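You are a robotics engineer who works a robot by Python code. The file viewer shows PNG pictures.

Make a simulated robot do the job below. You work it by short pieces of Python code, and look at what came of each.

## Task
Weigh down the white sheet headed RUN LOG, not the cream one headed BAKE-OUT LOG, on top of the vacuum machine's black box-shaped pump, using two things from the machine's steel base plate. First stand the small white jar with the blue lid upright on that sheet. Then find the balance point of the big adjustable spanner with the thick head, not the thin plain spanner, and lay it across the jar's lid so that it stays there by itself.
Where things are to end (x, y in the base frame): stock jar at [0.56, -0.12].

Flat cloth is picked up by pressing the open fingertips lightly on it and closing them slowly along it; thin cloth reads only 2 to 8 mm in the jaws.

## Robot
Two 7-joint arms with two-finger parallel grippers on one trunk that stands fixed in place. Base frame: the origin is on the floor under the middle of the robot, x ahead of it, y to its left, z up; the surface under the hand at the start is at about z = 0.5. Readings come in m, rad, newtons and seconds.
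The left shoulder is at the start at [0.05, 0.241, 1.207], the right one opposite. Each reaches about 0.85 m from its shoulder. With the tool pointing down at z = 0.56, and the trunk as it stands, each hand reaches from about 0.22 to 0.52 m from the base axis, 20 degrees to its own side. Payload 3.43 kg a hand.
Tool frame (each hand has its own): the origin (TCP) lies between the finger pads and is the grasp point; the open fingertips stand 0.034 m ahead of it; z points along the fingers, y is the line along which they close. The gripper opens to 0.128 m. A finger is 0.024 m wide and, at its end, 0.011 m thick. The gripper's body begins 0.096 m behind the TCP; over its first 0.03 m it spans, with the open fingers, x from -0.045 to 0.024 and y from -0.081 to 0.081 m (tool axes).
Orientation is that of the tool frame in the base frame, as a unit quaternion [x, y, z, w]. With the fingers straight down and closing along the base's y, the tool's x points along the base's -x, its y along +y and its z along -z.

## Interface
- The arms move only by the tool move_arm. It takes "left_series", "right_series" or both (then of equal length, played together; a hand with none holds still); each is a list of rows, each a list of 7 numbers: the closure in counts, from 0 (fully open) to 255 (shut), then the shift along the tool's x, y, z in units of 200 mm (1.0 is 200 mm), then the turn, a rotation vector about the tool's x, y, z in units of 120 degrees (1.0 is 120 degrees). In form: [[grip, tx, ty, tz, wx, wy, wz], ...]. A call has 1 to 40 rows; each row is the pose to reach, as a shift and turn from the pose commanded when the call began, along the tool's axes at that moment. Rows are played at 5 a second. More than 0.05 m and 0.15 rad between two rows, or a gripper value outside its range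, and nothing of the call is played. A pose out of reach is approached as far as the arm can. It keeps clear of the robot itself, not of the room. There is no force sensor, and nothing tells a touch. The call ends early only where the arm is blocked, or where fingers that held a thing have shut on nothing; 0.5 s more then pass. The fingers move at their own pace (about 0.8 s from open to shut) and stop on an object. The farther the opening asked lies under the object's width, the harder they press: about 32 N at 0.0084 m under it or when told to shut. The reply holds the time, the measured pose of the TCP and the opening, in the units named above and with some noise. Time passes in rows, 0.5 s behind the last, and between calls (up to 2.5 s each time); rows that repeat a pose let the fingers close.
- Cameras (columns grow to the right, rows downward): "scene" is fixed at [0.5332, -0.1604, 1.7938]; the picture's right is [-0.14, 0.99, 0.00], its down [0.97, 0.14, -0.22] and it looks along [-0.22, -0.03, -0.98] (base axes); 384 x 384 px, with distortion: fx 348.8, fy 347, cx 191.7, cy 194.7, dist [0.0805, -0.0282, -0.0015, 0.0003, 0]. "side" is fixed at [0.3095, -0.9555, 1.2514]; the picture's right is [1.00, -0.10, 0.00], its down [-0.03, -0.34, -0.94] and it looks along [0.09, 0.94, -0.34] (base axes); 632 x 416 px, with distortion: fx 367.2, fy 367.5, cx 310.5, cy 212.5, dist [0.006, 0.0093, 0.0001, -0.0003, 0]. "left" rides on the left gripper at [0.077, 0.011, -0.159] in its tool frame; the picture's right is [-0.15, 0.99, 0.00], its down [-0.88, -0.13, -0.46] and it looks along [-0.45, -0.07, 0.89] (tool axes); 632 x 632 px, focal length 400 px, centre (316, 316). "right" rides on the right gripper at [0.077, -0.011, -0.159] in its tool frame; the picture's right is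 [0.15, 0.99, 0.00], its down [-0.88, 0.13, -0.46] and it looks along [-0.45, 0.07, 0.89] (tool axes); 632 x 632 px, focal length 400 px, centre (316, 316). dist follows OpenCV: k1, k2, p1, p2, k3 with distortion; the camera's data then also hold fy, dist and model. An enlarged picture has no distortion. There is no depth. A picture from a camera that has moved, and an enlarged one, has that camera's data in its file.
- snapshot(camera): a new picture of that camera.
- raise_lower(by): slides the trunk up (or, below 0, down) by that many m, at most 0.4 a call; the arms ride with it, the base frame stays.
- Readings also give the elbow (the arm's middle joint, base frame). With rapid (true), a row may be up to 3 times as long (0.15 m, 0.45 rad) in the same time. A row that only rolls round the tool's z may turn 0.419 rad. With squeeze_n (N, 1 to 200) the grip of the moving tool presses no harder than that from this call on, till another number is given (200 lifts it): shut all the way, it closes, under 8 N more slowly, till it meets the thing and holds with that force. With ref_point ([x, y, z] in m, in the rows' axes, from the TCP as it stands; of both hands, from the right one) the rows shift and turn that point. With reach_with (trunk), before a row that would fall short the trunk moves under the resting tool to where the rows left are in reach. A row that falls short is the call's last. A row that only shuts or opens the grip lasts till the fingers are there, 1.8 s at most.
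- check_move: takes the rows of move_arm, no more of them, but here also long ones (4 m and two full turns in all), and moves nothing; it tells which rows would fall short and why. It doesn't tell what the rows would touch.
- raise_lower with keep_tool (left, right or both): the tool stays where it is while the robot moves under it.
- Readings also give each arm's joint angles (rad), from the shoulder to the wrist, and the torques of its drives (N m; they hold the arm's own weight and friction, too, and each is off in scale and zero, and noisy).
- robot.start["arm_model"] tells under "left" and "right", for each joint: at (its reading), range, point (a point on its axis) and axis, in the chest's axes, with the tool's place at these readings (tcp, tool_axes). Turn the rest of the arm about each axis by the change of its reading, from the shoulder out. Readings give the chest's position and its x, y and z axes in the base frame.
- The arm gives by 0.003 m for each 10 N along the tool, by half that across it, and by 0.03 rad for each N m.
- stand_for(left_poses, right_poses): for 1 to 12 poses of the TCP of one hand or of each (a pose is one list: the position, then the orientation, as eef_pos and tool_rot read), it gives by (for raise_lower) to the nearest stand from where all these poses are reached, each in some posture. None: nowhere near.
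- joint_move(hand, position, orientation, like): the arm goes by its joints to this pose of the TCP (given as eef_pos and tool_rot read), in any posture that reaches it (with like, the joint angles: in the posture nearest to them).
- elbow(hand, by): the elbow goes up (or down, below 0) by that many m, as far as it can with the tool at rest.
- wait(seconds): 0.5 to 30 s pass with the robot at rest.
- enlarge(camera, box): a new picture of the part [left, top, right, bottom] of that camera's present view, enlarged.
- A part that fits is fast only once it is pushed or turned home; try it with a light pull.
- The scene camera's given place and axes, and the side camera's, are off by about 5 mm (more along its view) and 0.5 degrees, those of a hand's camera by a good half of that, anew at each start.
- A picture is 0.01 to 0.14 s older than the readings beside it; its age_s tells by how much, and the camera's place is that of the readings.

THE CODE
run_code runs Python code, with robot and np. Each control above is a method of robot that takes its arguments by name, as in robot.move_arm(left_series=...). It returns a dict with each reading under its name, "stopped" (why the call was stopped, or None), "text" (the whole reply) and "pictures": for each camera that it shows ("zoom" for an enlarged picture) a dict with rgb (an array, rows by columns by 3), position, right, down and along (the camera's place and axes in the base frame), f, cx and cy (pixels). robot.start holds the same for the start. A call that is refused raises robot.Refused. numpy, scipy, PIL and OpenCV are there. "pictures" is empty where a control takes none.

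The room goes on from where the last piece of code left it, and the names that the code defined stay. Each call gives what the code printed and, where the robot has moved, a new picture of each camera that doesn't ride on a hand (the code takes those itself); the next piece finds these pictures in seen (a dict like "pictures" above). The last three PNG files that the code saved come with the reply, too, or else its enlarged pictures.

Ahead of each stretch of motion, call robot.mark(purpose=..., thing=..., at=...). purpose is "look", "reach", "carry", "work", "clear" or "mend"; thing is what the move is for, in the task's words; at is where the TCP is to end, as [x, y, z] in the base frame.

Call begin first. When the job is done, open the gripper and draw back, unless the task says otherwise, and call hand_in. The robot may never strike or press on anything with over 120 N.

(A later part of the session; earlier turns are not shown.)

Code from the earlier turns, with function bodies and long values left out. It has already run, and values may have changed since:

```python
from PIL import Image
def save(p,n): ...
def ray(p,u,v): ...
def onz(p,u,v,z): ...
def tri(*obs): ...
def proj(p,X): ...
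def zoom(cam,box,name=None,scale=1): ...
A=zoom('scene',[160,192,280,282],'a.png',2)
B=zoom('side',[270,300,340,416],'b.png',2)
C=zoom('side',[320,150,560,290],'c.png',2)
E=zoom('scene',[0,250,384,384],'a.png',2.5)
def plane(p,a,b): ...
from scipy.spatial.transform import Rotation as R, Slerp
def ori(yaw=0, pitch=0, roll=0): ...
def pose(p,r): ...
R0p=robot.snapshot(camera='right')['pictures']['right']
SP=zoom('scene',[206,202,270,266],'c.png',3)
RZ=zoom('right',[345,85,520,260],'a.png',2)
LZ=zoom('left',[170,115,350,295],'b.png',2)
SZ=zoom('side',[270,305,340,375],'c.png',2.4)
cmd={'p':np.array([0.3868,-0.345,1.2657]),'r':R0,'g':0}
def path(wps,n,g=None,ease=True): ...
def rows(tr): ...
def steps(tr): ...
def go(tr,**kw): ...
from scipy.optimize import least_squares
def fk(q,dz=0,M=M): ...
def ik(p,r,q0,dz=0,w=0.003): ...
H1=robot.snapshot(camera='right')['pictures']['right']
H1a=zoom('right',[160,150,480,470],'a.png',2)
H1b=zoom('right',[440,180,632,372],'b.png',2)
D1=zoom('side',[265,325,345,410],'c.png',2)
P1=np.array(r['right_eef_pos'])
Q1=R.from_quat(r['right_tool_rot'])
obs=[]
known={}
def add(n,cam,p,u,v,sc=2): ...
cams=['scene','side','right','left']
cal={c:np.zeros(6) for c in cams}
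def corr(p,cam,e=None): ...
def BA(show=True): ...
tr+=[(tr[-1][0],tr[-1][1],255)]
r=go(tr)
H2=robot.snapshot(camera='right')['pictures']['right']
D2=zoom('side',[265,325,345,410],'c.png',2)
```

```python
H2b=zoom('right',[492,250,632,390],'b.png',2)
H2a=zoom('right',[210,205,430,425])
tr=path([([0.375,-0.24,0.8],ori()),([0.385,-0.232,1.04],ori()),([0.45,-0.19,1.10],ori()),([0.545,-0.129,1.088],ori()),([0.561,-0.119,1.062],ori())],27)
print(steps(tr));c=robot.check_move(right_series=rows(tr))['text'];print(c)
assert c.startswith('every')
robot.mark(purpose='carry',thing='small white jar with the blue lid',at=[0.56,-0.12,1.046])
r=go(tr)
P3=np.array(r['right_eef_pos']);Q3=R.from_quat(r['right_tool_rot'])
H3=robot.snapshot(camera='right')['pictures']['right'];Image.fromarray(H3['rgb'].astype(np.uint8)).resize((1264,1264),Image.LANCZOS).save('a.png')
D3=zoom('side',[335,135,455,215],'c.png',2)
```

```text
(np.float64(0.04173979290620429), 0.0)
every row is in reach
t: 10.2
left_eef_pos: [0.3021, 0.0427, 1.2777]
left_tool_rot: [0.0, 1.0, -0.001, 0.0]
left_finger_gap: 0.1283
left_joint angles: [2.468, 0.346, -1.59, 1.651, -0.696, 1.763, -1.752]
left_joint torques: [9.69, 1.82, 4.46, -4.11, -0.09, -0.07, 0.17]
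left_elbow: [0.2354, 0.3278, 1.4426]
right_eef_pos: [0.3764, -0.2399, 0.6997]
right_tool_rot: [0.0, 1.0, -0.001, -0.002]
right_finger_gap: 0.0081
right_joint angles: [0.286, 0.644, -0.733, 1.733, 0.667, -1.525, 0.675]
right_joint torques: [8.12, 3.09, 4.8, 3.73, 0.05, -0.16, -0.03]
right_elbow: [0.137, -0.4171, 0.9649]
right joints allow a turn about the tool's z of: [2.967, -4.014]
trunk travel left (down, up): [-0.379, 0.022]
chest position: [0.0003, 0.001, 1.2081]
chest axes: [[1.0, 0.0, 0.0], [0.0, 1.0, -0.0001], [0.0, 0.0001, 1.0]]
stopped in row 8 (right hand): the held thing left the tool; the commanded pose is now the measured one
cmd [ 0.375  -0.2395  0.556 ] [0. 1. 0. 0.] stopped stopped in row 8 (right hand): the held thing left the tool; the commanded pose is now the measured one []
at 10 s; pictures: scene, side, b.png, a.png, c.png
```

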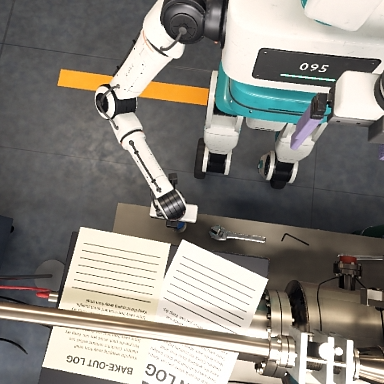

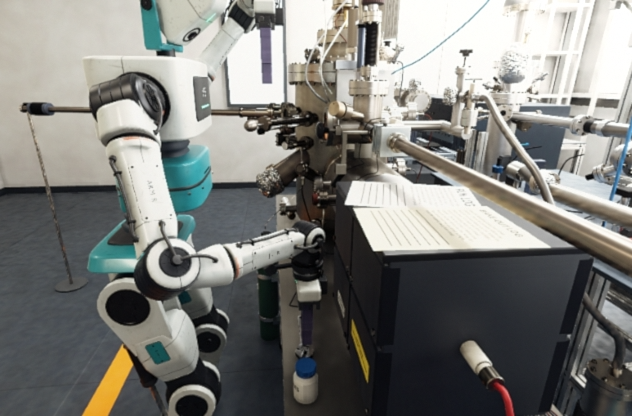

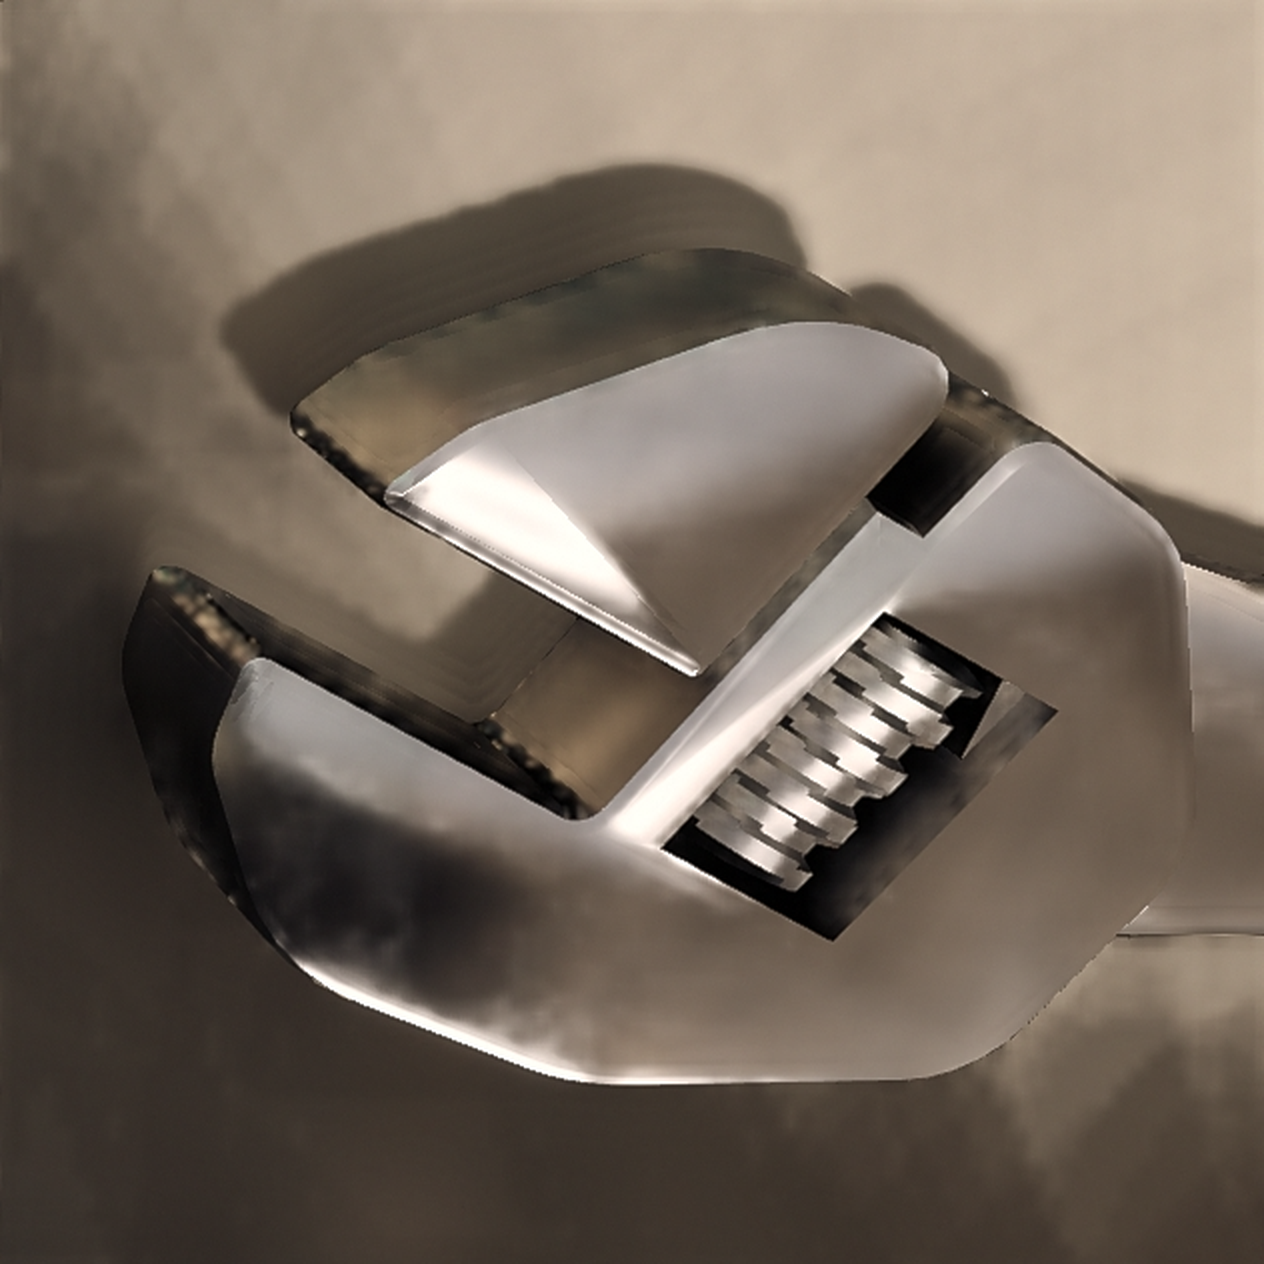

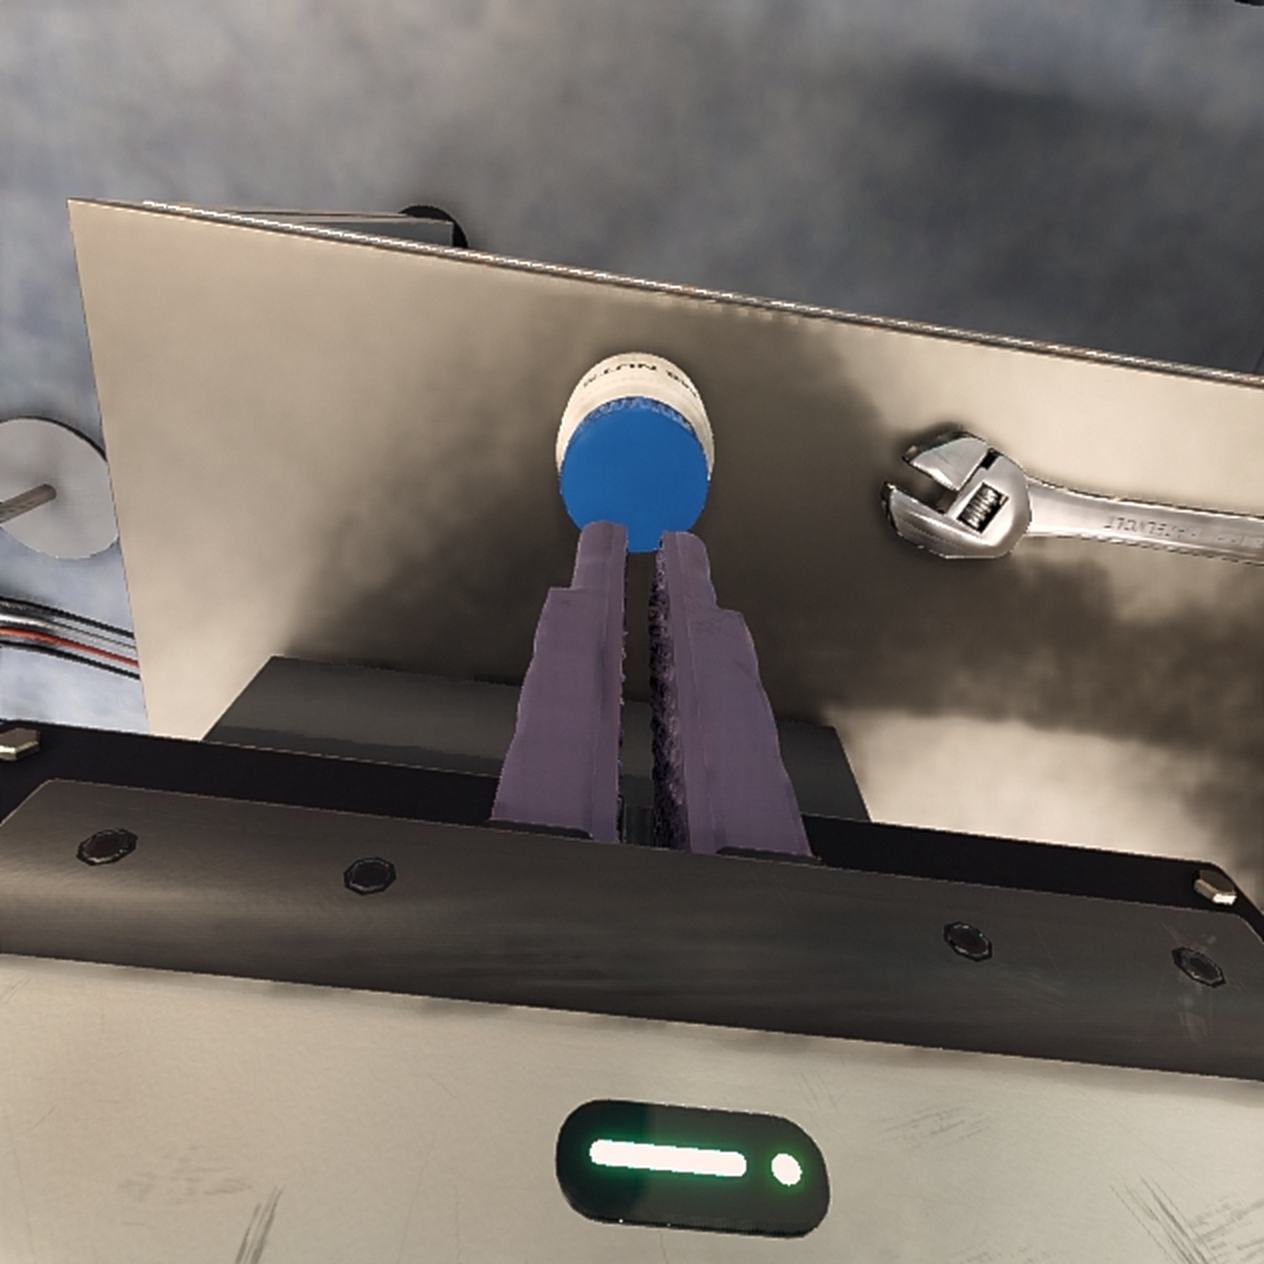

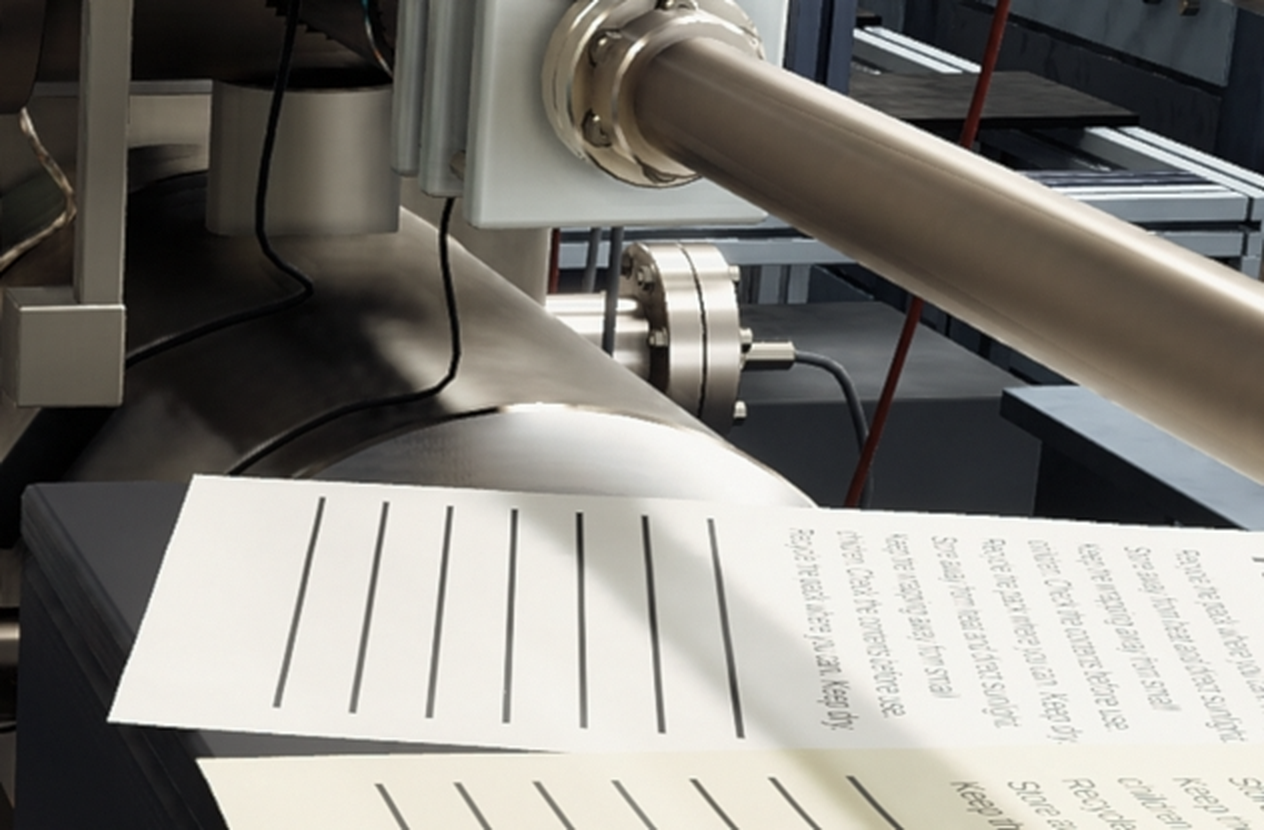

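```python
print(np.array(rows(tr))[:9].round(3))
D4=zoom('side',[265,325,345,410],'c.png',2)
H3a=zoom('right',[250,160,390,300],'a.png',2)
Image.fromarray(H2a['rgb'].astype(np.uint8)).resize((1264,1264),Image.LANCZOS).save('b.png')
print({k:v for k,v in r.items() if k not in ('text','pictures')})
```

```text
[[255.      0.     -0.     -0.013   0.      0.      0.   ]
 [255.      0.     -0.     -0.053   0.      0.      0.   ]
 [255.      0.     -0.001  -0.12    0.      0.      0.   ]
 [255.      0.     -0.001  -0.213   0.      0.      0.   ]
 [255.      0.     -0.002  -0.333   0.      0.      0.   ]
 [255.      0.     -0.002  -0.479   0.      0.      0.   ]
 [255.      0.     -0.002  -0.652   0.      0.      0.   ]
 [255.      0.     -0.002  -0.831   0.      0.      0.   ]
 [255.      0.     -0.002  -1.011   0.      0.      0.   ]]
{'stopped': 'stopped in row 8 (right hand): the held thing left the tool; the commanded pose is now the measured one', 't': 10.2, 'left_eef_pos': [0.3021, 0.0427, 1.2777], 'left_tool_rot': [0.0, 1.0, -0.001, 0.0], 'left_finger_gap': 0.1283, 'left_joint angles': [2.468, 0.346, -1.59, 1.651, -0.696, 1.763, -1.752], 'left_joint torques': [9.69, 1.82, 4.46, -4.11, -0.09, -0.07, 0.17], 'left_elbow': [0.2354, 0.3278, 1.4426], 'right_eef_pos': [0.3764, -0.2399, 0.6997], 'right_tool_rot': [0.0, 1.0, -0.001, -0.002], 'right_finger_gap': 0.0081, 'right_joint angles': [0.286, 0.644, -0.733, 1.733, 0.667, -1.525, 0.675], 'right_joint torques': [8.12, 3.09, 4.8, 3.73, 0.05, -0.16, -0.03], 'right_elbow': [0.137, -0.4171, 0.9649], "right joints allow a turn about the tool's z of": [2.967, -4.014], 'trunk travel left (down, up)': [-0.379, 0.022], 'chest position': [0.0003, 0.001, 1.2081], 'chest axes': [[1.0, 0.0, 0.0], [0.0, 1.0, -0.0001], [0.0, 0.0001, 1.0]],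 'stopped in row 8 (right hand)': 'the held thing left the tool; the commanded pose is now the measured one'}
at 10 s; pictures: c.png, a.png, b.png
```

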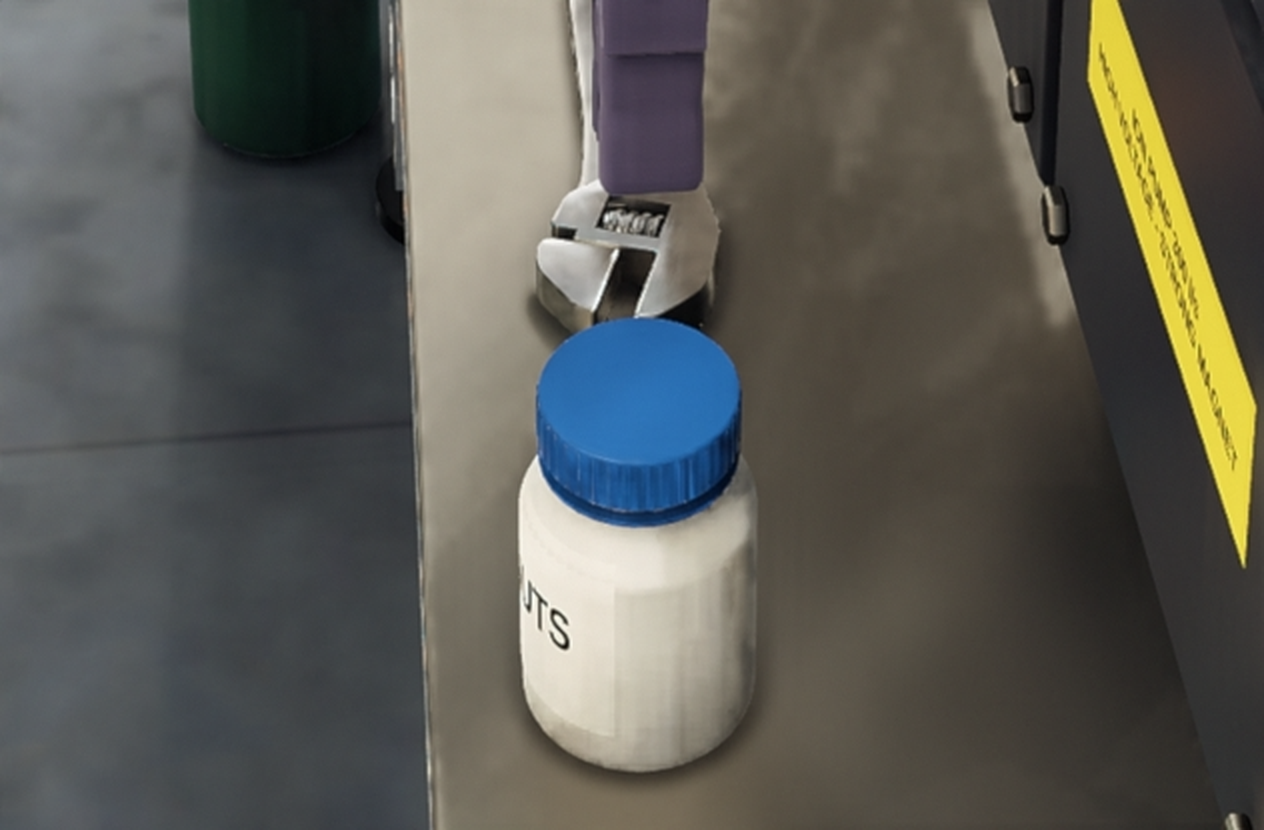

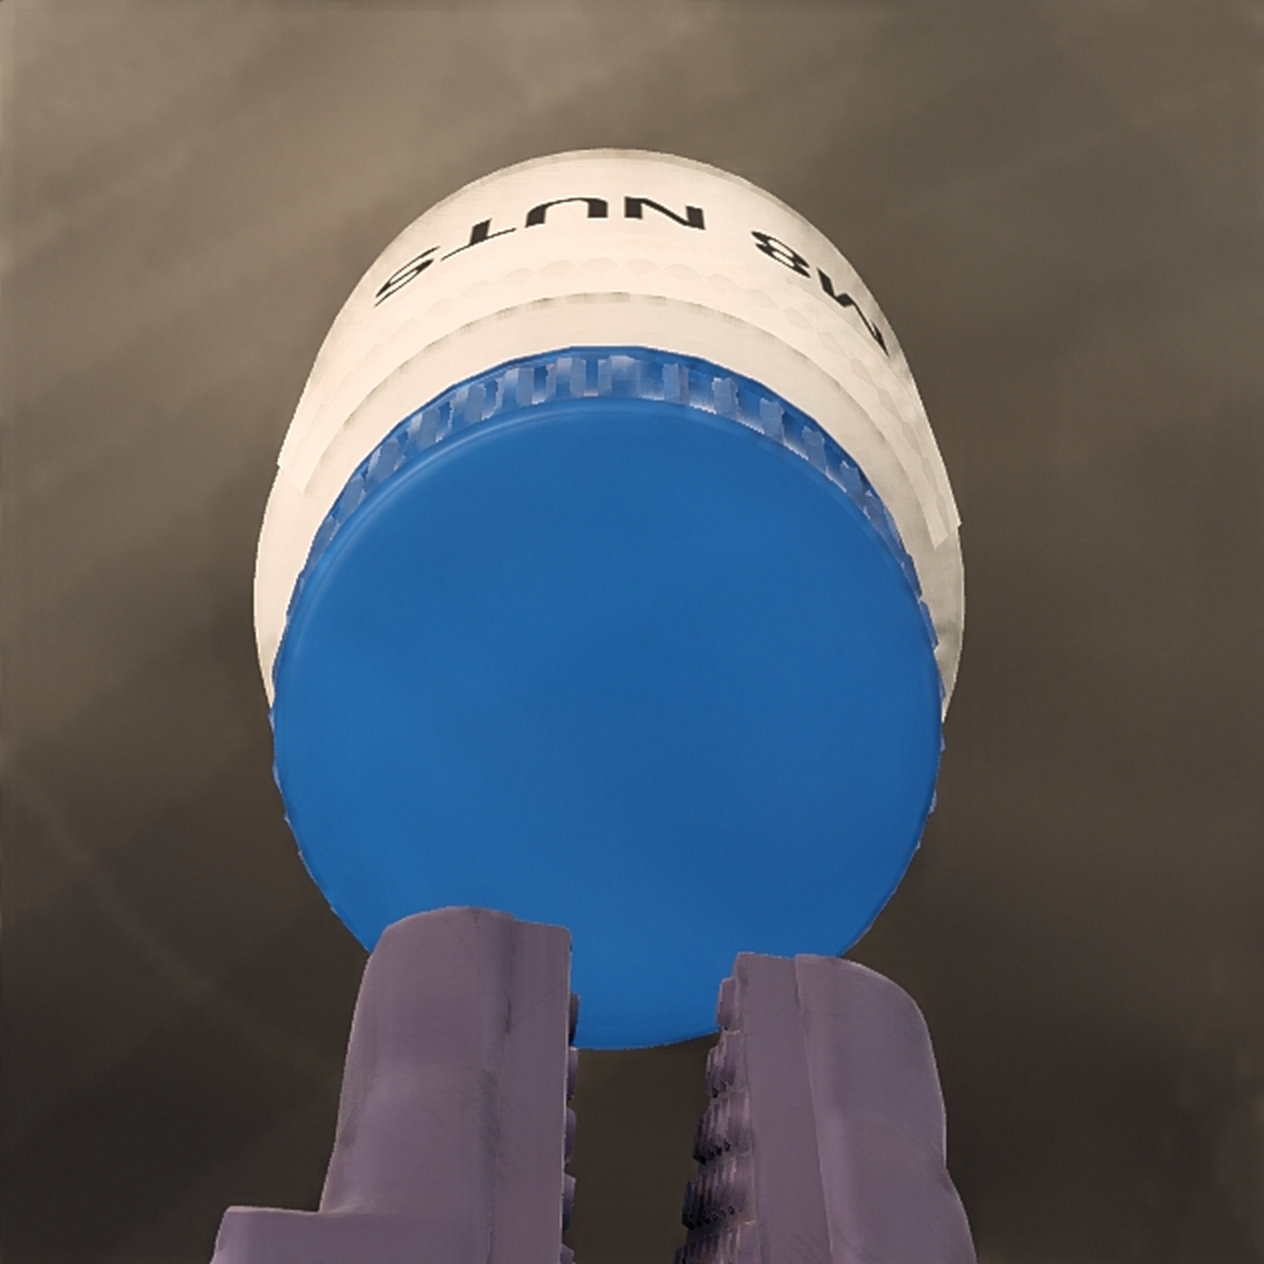

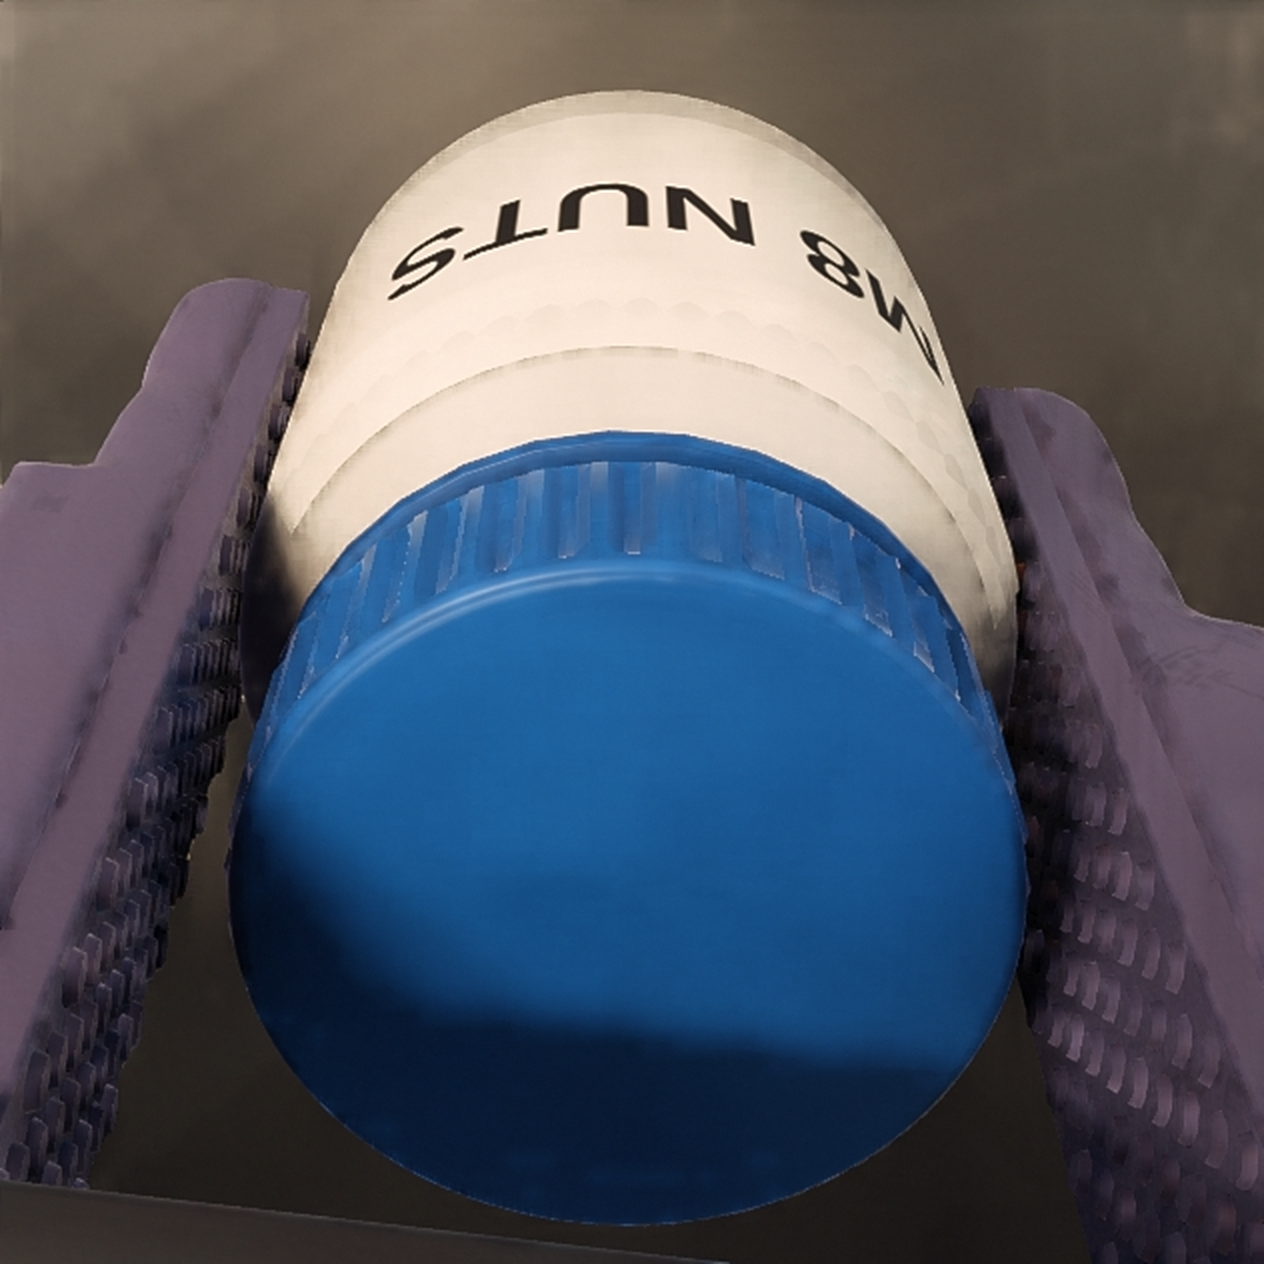

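```python
cmd.update(p=np.array(r['right_eef_pos']),r=R.from_quat(r['right_tool_rot']),g=40)
robot.mark(purpose='mend',thing='small white jar with the blue lid',at=[0.374,-0.241,0.547])
zs=[0.697,0.69,0.679,0.665,0.647,0.625,0.6,0.577,0.559,0.55,0.548]
tr=[(np.array([0.3764+(0.375-0.3764)*min(1,(i+1)/5),-0.2402,z]),ori(),40) for i,z in enumerate(zs)]
tr+=[(tr[-1][0],ori(),255)]*3
r=go(tr,squeeze_n=200)
P4=np.array(r['right_eef_pos']);T4=np.array(r['right_joint torques'])
H4=zoom('right',[210,205,430,455]);D4=zoom('side',[265,325,345,410],'b.png',1.5)
if r['stopped'] is None and 0.055<r['right_finger_gap']<0.063:
    r=go(path([(cmd['p']+[0,0,0.02],ori())],5))
    H5=zoom('right',[210,205,430,455]);D5=zoom('side',[265,325,345,410],'c.png',1.5)
    Image.fromarray(np.hstack([H4['rgb'],H5['rgb']]).astype(np.uint8)).save('a.png')
```

```text
t: 14.8
left_eef_pos: [0.302, 0.0427, 1.2777]
left_tool_rot: [0.0, 1.0, -0.001, 0.0]
left_finger_gap: 0.1283
left_joint angles: [2.468, 0.347, -1.59, 1.651, -0.696, 1.763, -1.752]
left_joint torques: [9.33, 1.94, 4.53, -4.14, -0.06, -0.06, 0.15]
left_elbow: [0.2354, 0.3278, 1.4426]
right_eef_pos: [0.3769, -0.2393, 0.5493]
right_tool_rot: [-0.001, 1.0, 0.0, -0.001]
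right_finger_gap: 0.059
right_joint angles: [0.281, 0.426, -0.81, 1.147, 0.559, -1.105, 0.501]
right_joint torques: [8.13, 2.37, 3.56, 3.71, -0.04, -0.1, 0.02]
right_elbow: [0.1426, -0.3572, 0.9348]
right joints allow a turn about the tool's z of: [2.967, -3.84]
trunk travel left (down, up): [-0.379, 0.022]
chest position: [0.0003, 0.001, 1.2081]
chest axes: [[1.0, 0.0, 0.0], [0.0, 1.0, 0.0], [0.0, 0.0, 1.0]]
cmd [ 0.375  -0.2402  0.548 ] [0. 1. 0. 0.] stopped None []
t: 16.1
left_eef_pos: [0.3021, 0.0427, 1.2777]
left_tool_rot: [0.0, 1.0, -0.001, 0.0]
left_finger_gap: 0.1283
left_joint angles: [2.468, 0.347, -1.59, 1.651, -0.696, 1.763, -1.752]
left_joint torques: [9.44, 1.86, 4.41, -4.22, -0.08, -0.06, 0.17]
left_elbow: [0.2354, 0.3278, 1.4426]
right_eef_pos: [0.3764, -0.2402, 0.5689]
right_tool_rot: [-0.001, 1.0, 0.0, -0.001]
right_finger_gap: 0.059
right_joint angles: [0.267, 0.464, -0.799, 1.248, 0.56, -1.168, 0.531]
right_joint torques: [8.48, 2.92, 3.9, 3.95, -0.01, -0.13, 0.04]
right_elbow: [0.1379, -0.367, 0.9404]
right joints allow a turn about the tool's z of: [2.967, -4.014]
trunk travel left (down, up): [-0.379, 0.022]
chest position: [0.0003, 0.001, 1.2081]
chest axes: [[1.0, 0.0, -0.0001], [0.0, 1.0, 0.0], [0.0001, 0.0, 1.0]]
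cmd [ 0.375  -0.2402  0.568 ] [0. 1. 0. 0.] stopped None []
at 16 s; pictures: scene, side, b.png, c.png, a.png
```

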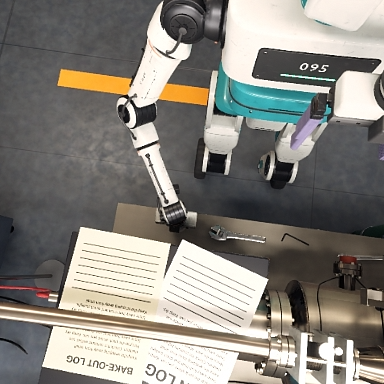

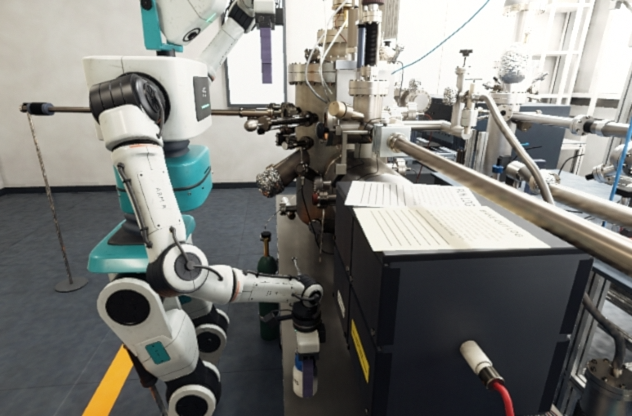

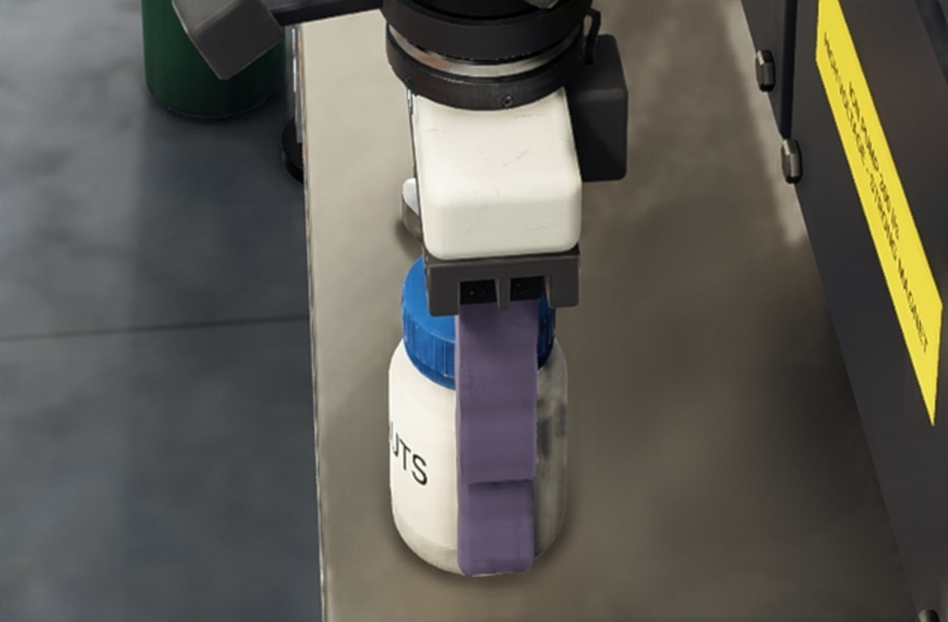

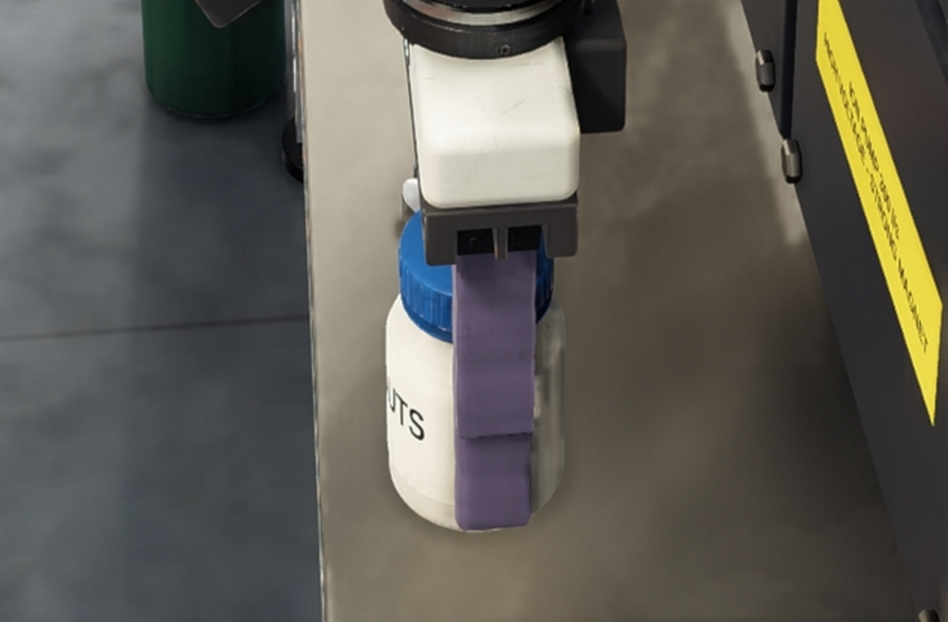

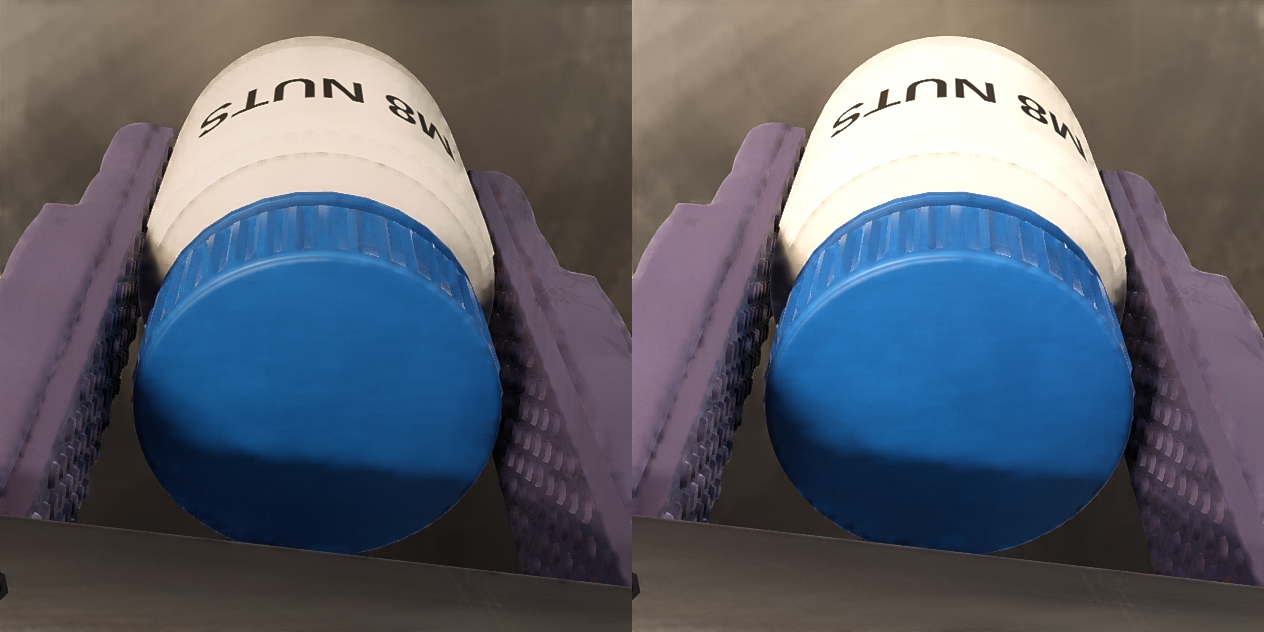

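```python
tr=path([([0.375,-0.24,0.8],ori()),([0.385,-0.232,1.035],ori()),([0.45,-0.19,1.095],ori()),([0.545,-0.13,1.083],ori()),([0.562,-0.12,1.056],ori())],30)
print(steps(tr));c=robot.check_move(right_series=rows(tr))['text'];print(c)
assert c.startswith('every')
robot.mark(purpose='carry',thing='small white jar with the blue lid',at=[0.563,-0.12,1.041])
r=go(tr)
P6=np.array(r['right_eef_pos']);Q6=R.from_quat(r['right_tool_rot'])
H6=zoom('right',[0,0,632,632],'a.png',2)
D6=zoom('side',[335,135,455,215],'c.png',2)
H6a=zoom('right',[210,205,430,455]);Image.fromarray(np.hstack([H5['rgb'],H6a['rgb']]).astype(np.uint8)).save('b.png')
```

```text
(np.float64(0.03660026306720088), 0.0)
every row is in reach
t: 22.6
left_eef_pos: [0.3021, 0.0426, 1.2777]
left_tool_rot: [0.0, 1.0, -0.001, 0.0]
left_finger_gap: 0.1283
left_joint angles: [2.466, 0.346, -1.585, 1.649, -0.698, 1.768, -1.751]
left_joint torques: [9.32, 2.28, 4.46, -4.28, -0.07, -0.08, 0.17]
left_elbow: [0.2365, 0.3261, 1.4394]
right_eef_pos: [0.561, -0.1192, 1.0561]
right_tool_rot: [-0.001, 1.0, 0.0, -0.001]
right_finger_gap: 0.059
right_joint angles: [1.682, 0.335, -1.477, 1.157, 1.614, -1.733, 0.829]
right_joint torques: [16.57, -0.1, 6.81, -0.41, -0.05, -0.12, 0.04]
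right_elbow: [0.3448, -0.3225, 1.2432]
right joints allow a turn about the tool's z of: [2.094, -3.84]
trunk travel left (down, up): [-0.379, 0.022]
chest position: [0.0007, 0.0011, 1.2062]
chest axes: [[1.0, 0.0, -0.0001], [0.0, 1.0, 0.0], [0.0001, 0.0, 1.0]]
cmd [ 0.562 -0.12   1.056] [0. 1. 0. 0.] stopped None []
at 23 s; pictures: scene, side, a.png, c.png, b.png
```

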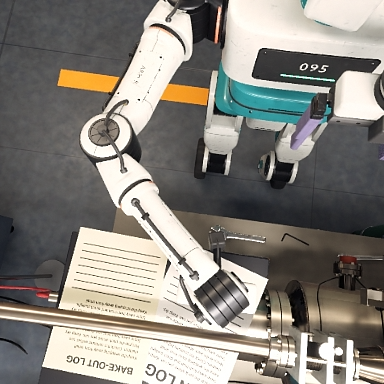

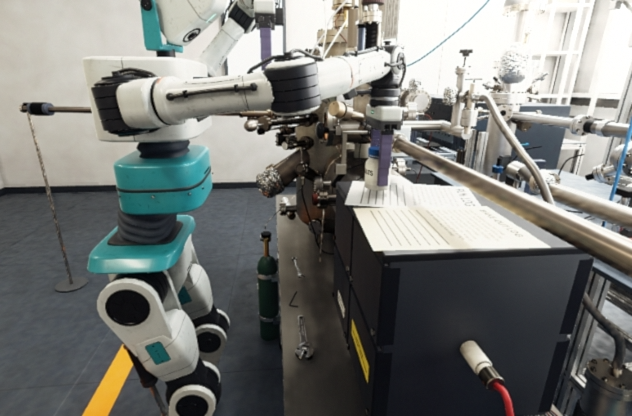

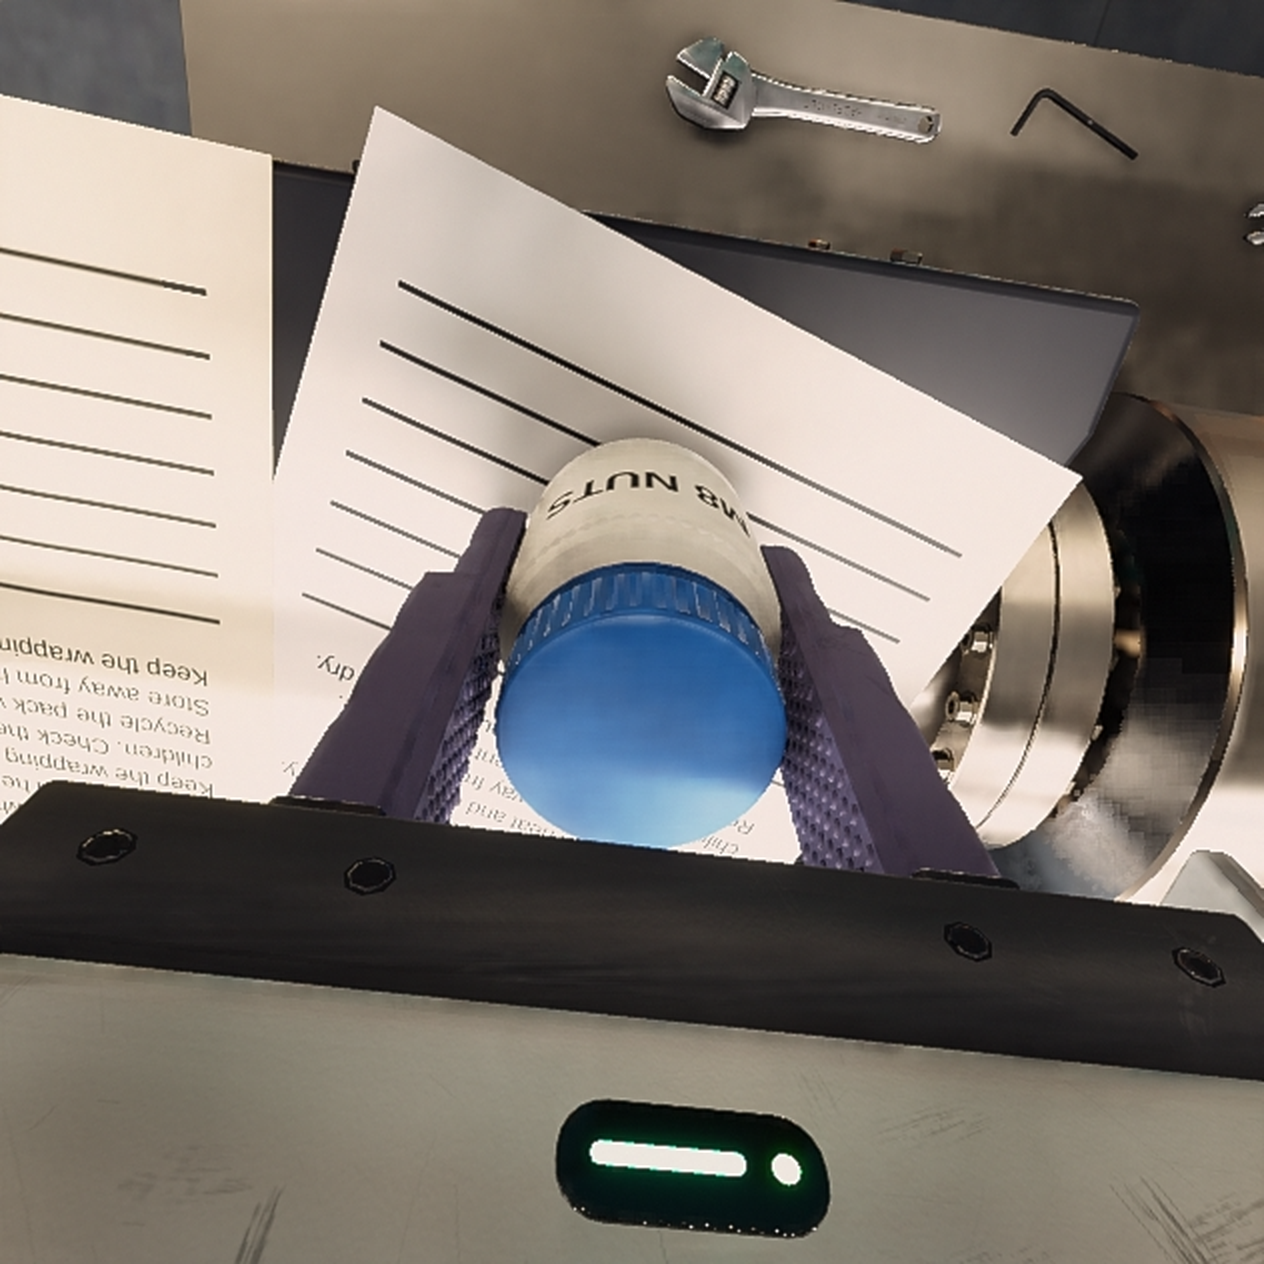

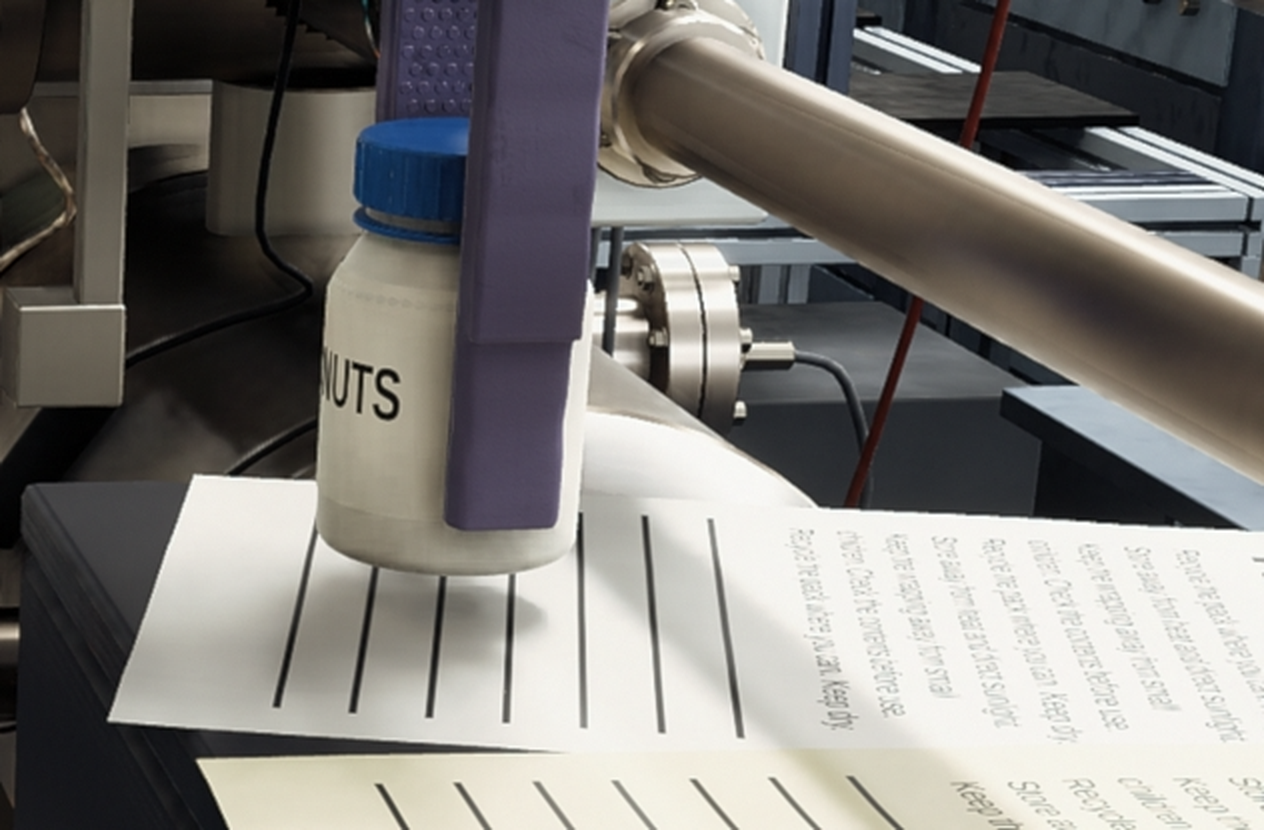

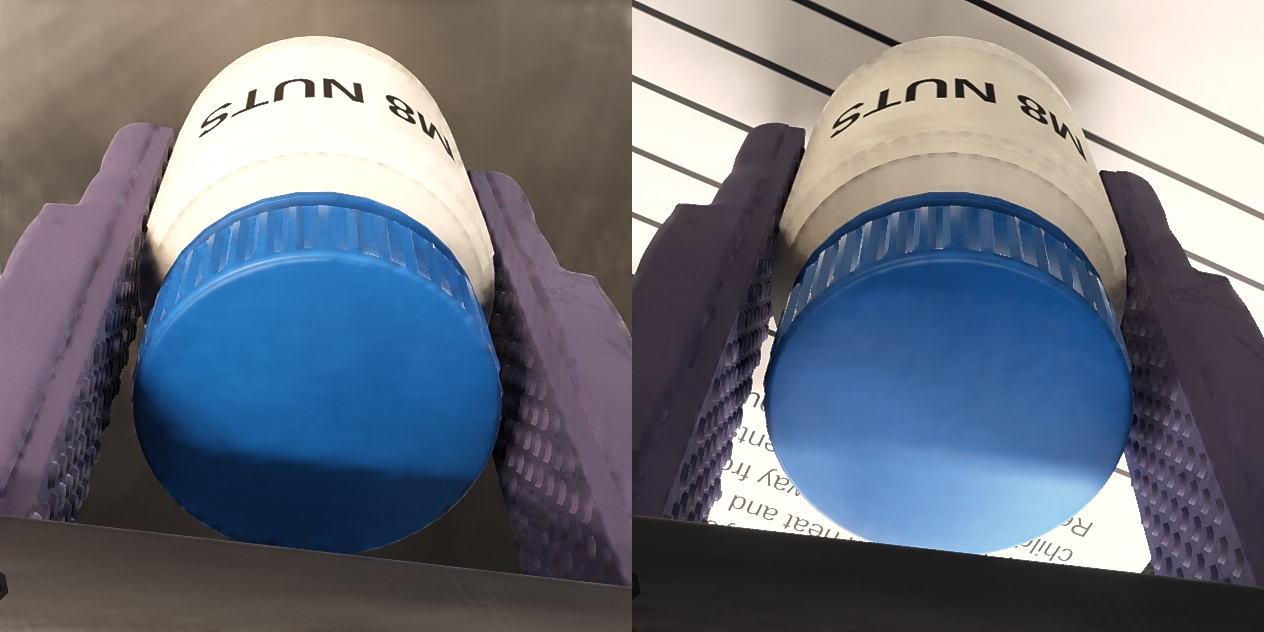

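```python
add('wc1','right',H6,376,105);add('wc2','right',H6,1082,477);add('cc1','right',H6,272,155)
add('wc1','side',D6,108,720);add('wc2','side',D6,193,475);add('cc1','side',D6,197,759)
add('l1a','right',H6,399,283);add('l1a','side',D6,277,707);add('l1a','scene',A,145,510)
add('l1b','right',H6,961,555);add('l1b','side',D3,322,498);add('l1b','scene',A,608,728)
add('l7a','right',H6,302,594);add('l7a','side',D6,742,738)
for n,a in [('w1',(885,612)),('w2',(1058,711)),('w3',(834,941)),('w4',(660,848))]: add(n,'right',H2b,*a)
for n,t,dd in [('f7',(0.012,-0.0405),(455,529)),('f8',(-0.012,-0.0405),(556,527))]:
    known[n]=P6+Q6.apply([t[0],t[1],0.034]);print(proj(corr(D6,'side'),known[n])*2,dd);add(n,'side',D6,*dd)
pts=BA()
def ony(p,u,v,y):
    o,d=ray(p,u,v); return o+d*(y-o[1])/d[1]
Dc=corr(D6,'side')
print('jar bottom',ony(Dc,450/2,575/2,-0.1192-0.027),'tip',ony(Dc,505/2,528/2,-0.1192-0.0405),'lid far',ony(Dc,445/2,117/2,-0.1192+0.024),'lid near',ony(Dc,440/2,155/2,-0.1192-0.024))
print('jar bottom before',ony(corr(D2,'side'),638/2,770/2,-0.241-0.028))
```

```text
[455.3123 522.0586] (455, 529)
[560.3829 519.6825] (556, 527)
{'scene': array([ 0.0005, -0.0019,  0.0014, -0.0078, -0.0056,  0.0036]), 'side': array([ 0.0005,  0.0008, -0.0047,  0.0026,  0.0043, -0.0026]), 'right': array([-0.0006, -0.0036, -0.0042, -0.0021, -0.0052,  0.0016]), 'left': array([-0.0004, -0.0013,  0.001 ,  0.0017, -0.0005,  0.0003])}
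b1 [ 0.4775 -0.0139  0.6454] [0.0009 0.001  0.0023]
b2 [ 0.4768 -0.2     0.6445] [0.0005 0.0008 0.0009]
cc1 [ 0.4793 -0.2215  0.9909] [0.0004 0.0005 0.0005]
cc2 [ 0.4674 -0.432   0.9915] [0.0007 0.001  0.001 ]
hole [0.3862 0.0731 0.5068] [0.0007 0.001  0.0014]
l1a [ 0.5038 -0.19    0.9914] [0.0004 0.0006 0.0006]
l1b [ 0.5554 -0.0212  0.9912] [0.0006 0.0008 0.0008]
l7a [ 0.5977 -0.219   0.9912] [0.0005 0.0007 0.0006]
lid [ 0.3744 -0.2394  0.5935] [0.0004 0.0006 0.0008]
w1 [ 0.3758 -0.084   0.5123] [0.0005 0.0008 0.001 ]
w2 [ 0.3804 -0.0699  0.5125] [0.0005 0.0008 0.001 ]
w3 [ 0.3988 -0.0763  0.5126] [0.0005 0.0008 0.001 ]
w4 [ 0.394  -0.0903  0.5125] [0.0005 0.0008 0.001 ]
wc1 [ 0.4655 -0.1958  0.9915] [0.0004 0.0006 0.0006]
wc2 [0.5269 0.0052 0.9908] [0.0005 0.0008 0.0008]
big res [('wc2', 'right', array([0.3, 3.1]))]
jar bottom [ 0.5536 -0.1462  1.007 ] tip [ 0.5614 -0.1597  1.0217] lid far [ 0.5602 -0.0952  1.1025] lid near [ 0.5457 -0.1432  1.1025]
jar bottom before [ 0.3717 -0.269   0.5002]
at 23 s; pictures: none, as the robot has not moved
```

```python
r=go(path([([0.5635,-0.1205,1.046],ori()),([0.5635,-0.1205,1.0398],ori())],5))
P7=np.array(r['right_eef_pos'])
D7=zoom('side',[335,135,455,215],'c.png',2)
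H7a=zoom('right',[210,205,430,455]);Image.fromarray(np.hstack([H6a['rgb'],H7a['rgb']]).astype(np.uint8)).save('b.png')
```

```text
t: 23.7
left_eef_pos: [0.302, 0.0427, 1.2778]
left_tool_rot: [0.0, 1.0, -0.001, 0.0]
left_finger_gap: 0.1283
left_joint angles: [2.466, 0.346, -1.585, 1.649, -0.698, 1.768, -1.751]
left_joint torques: [9.37, 1.79, 4.38, -4.26, -0.1, -0.07, 0.17]
left_elbow: [0.2365, 0.3261, 1.4394]
right_eef_pos: [0.5628, -0.1192, 1.041]
right_tool_rot: [-0.001, 1.0, 0.0, -0.001]
right_finger_gap: 0.059
right_joint angles: [1.658, 0.339, -1.482, 1.161, 1.599, -1.712, 0.827]
right_joint torques: [15.51, 0.49, 6.28, 0.19, -0.1, -0.02, 0.03]
right_elbow: [0.3501, -0.3244, 1.2338]
right joints allow a turn about the tool's z of: [2.094, -3.84]
trunk travel left (down, up): [-0.379, 0.022]
chest position: [0.0006, 0.0011, 1.2062]
chest axes: [[1.0, 0.0, 0.0], [0.0, 1.0, 0.0], [0.0, 0.0, 1.0]]
cmd [ 0.5635 -0.1205  1.0398] [0. 1. 0. 0.] stopped None []
at 24 s; pictures: scene, side, c.png, b.png
```

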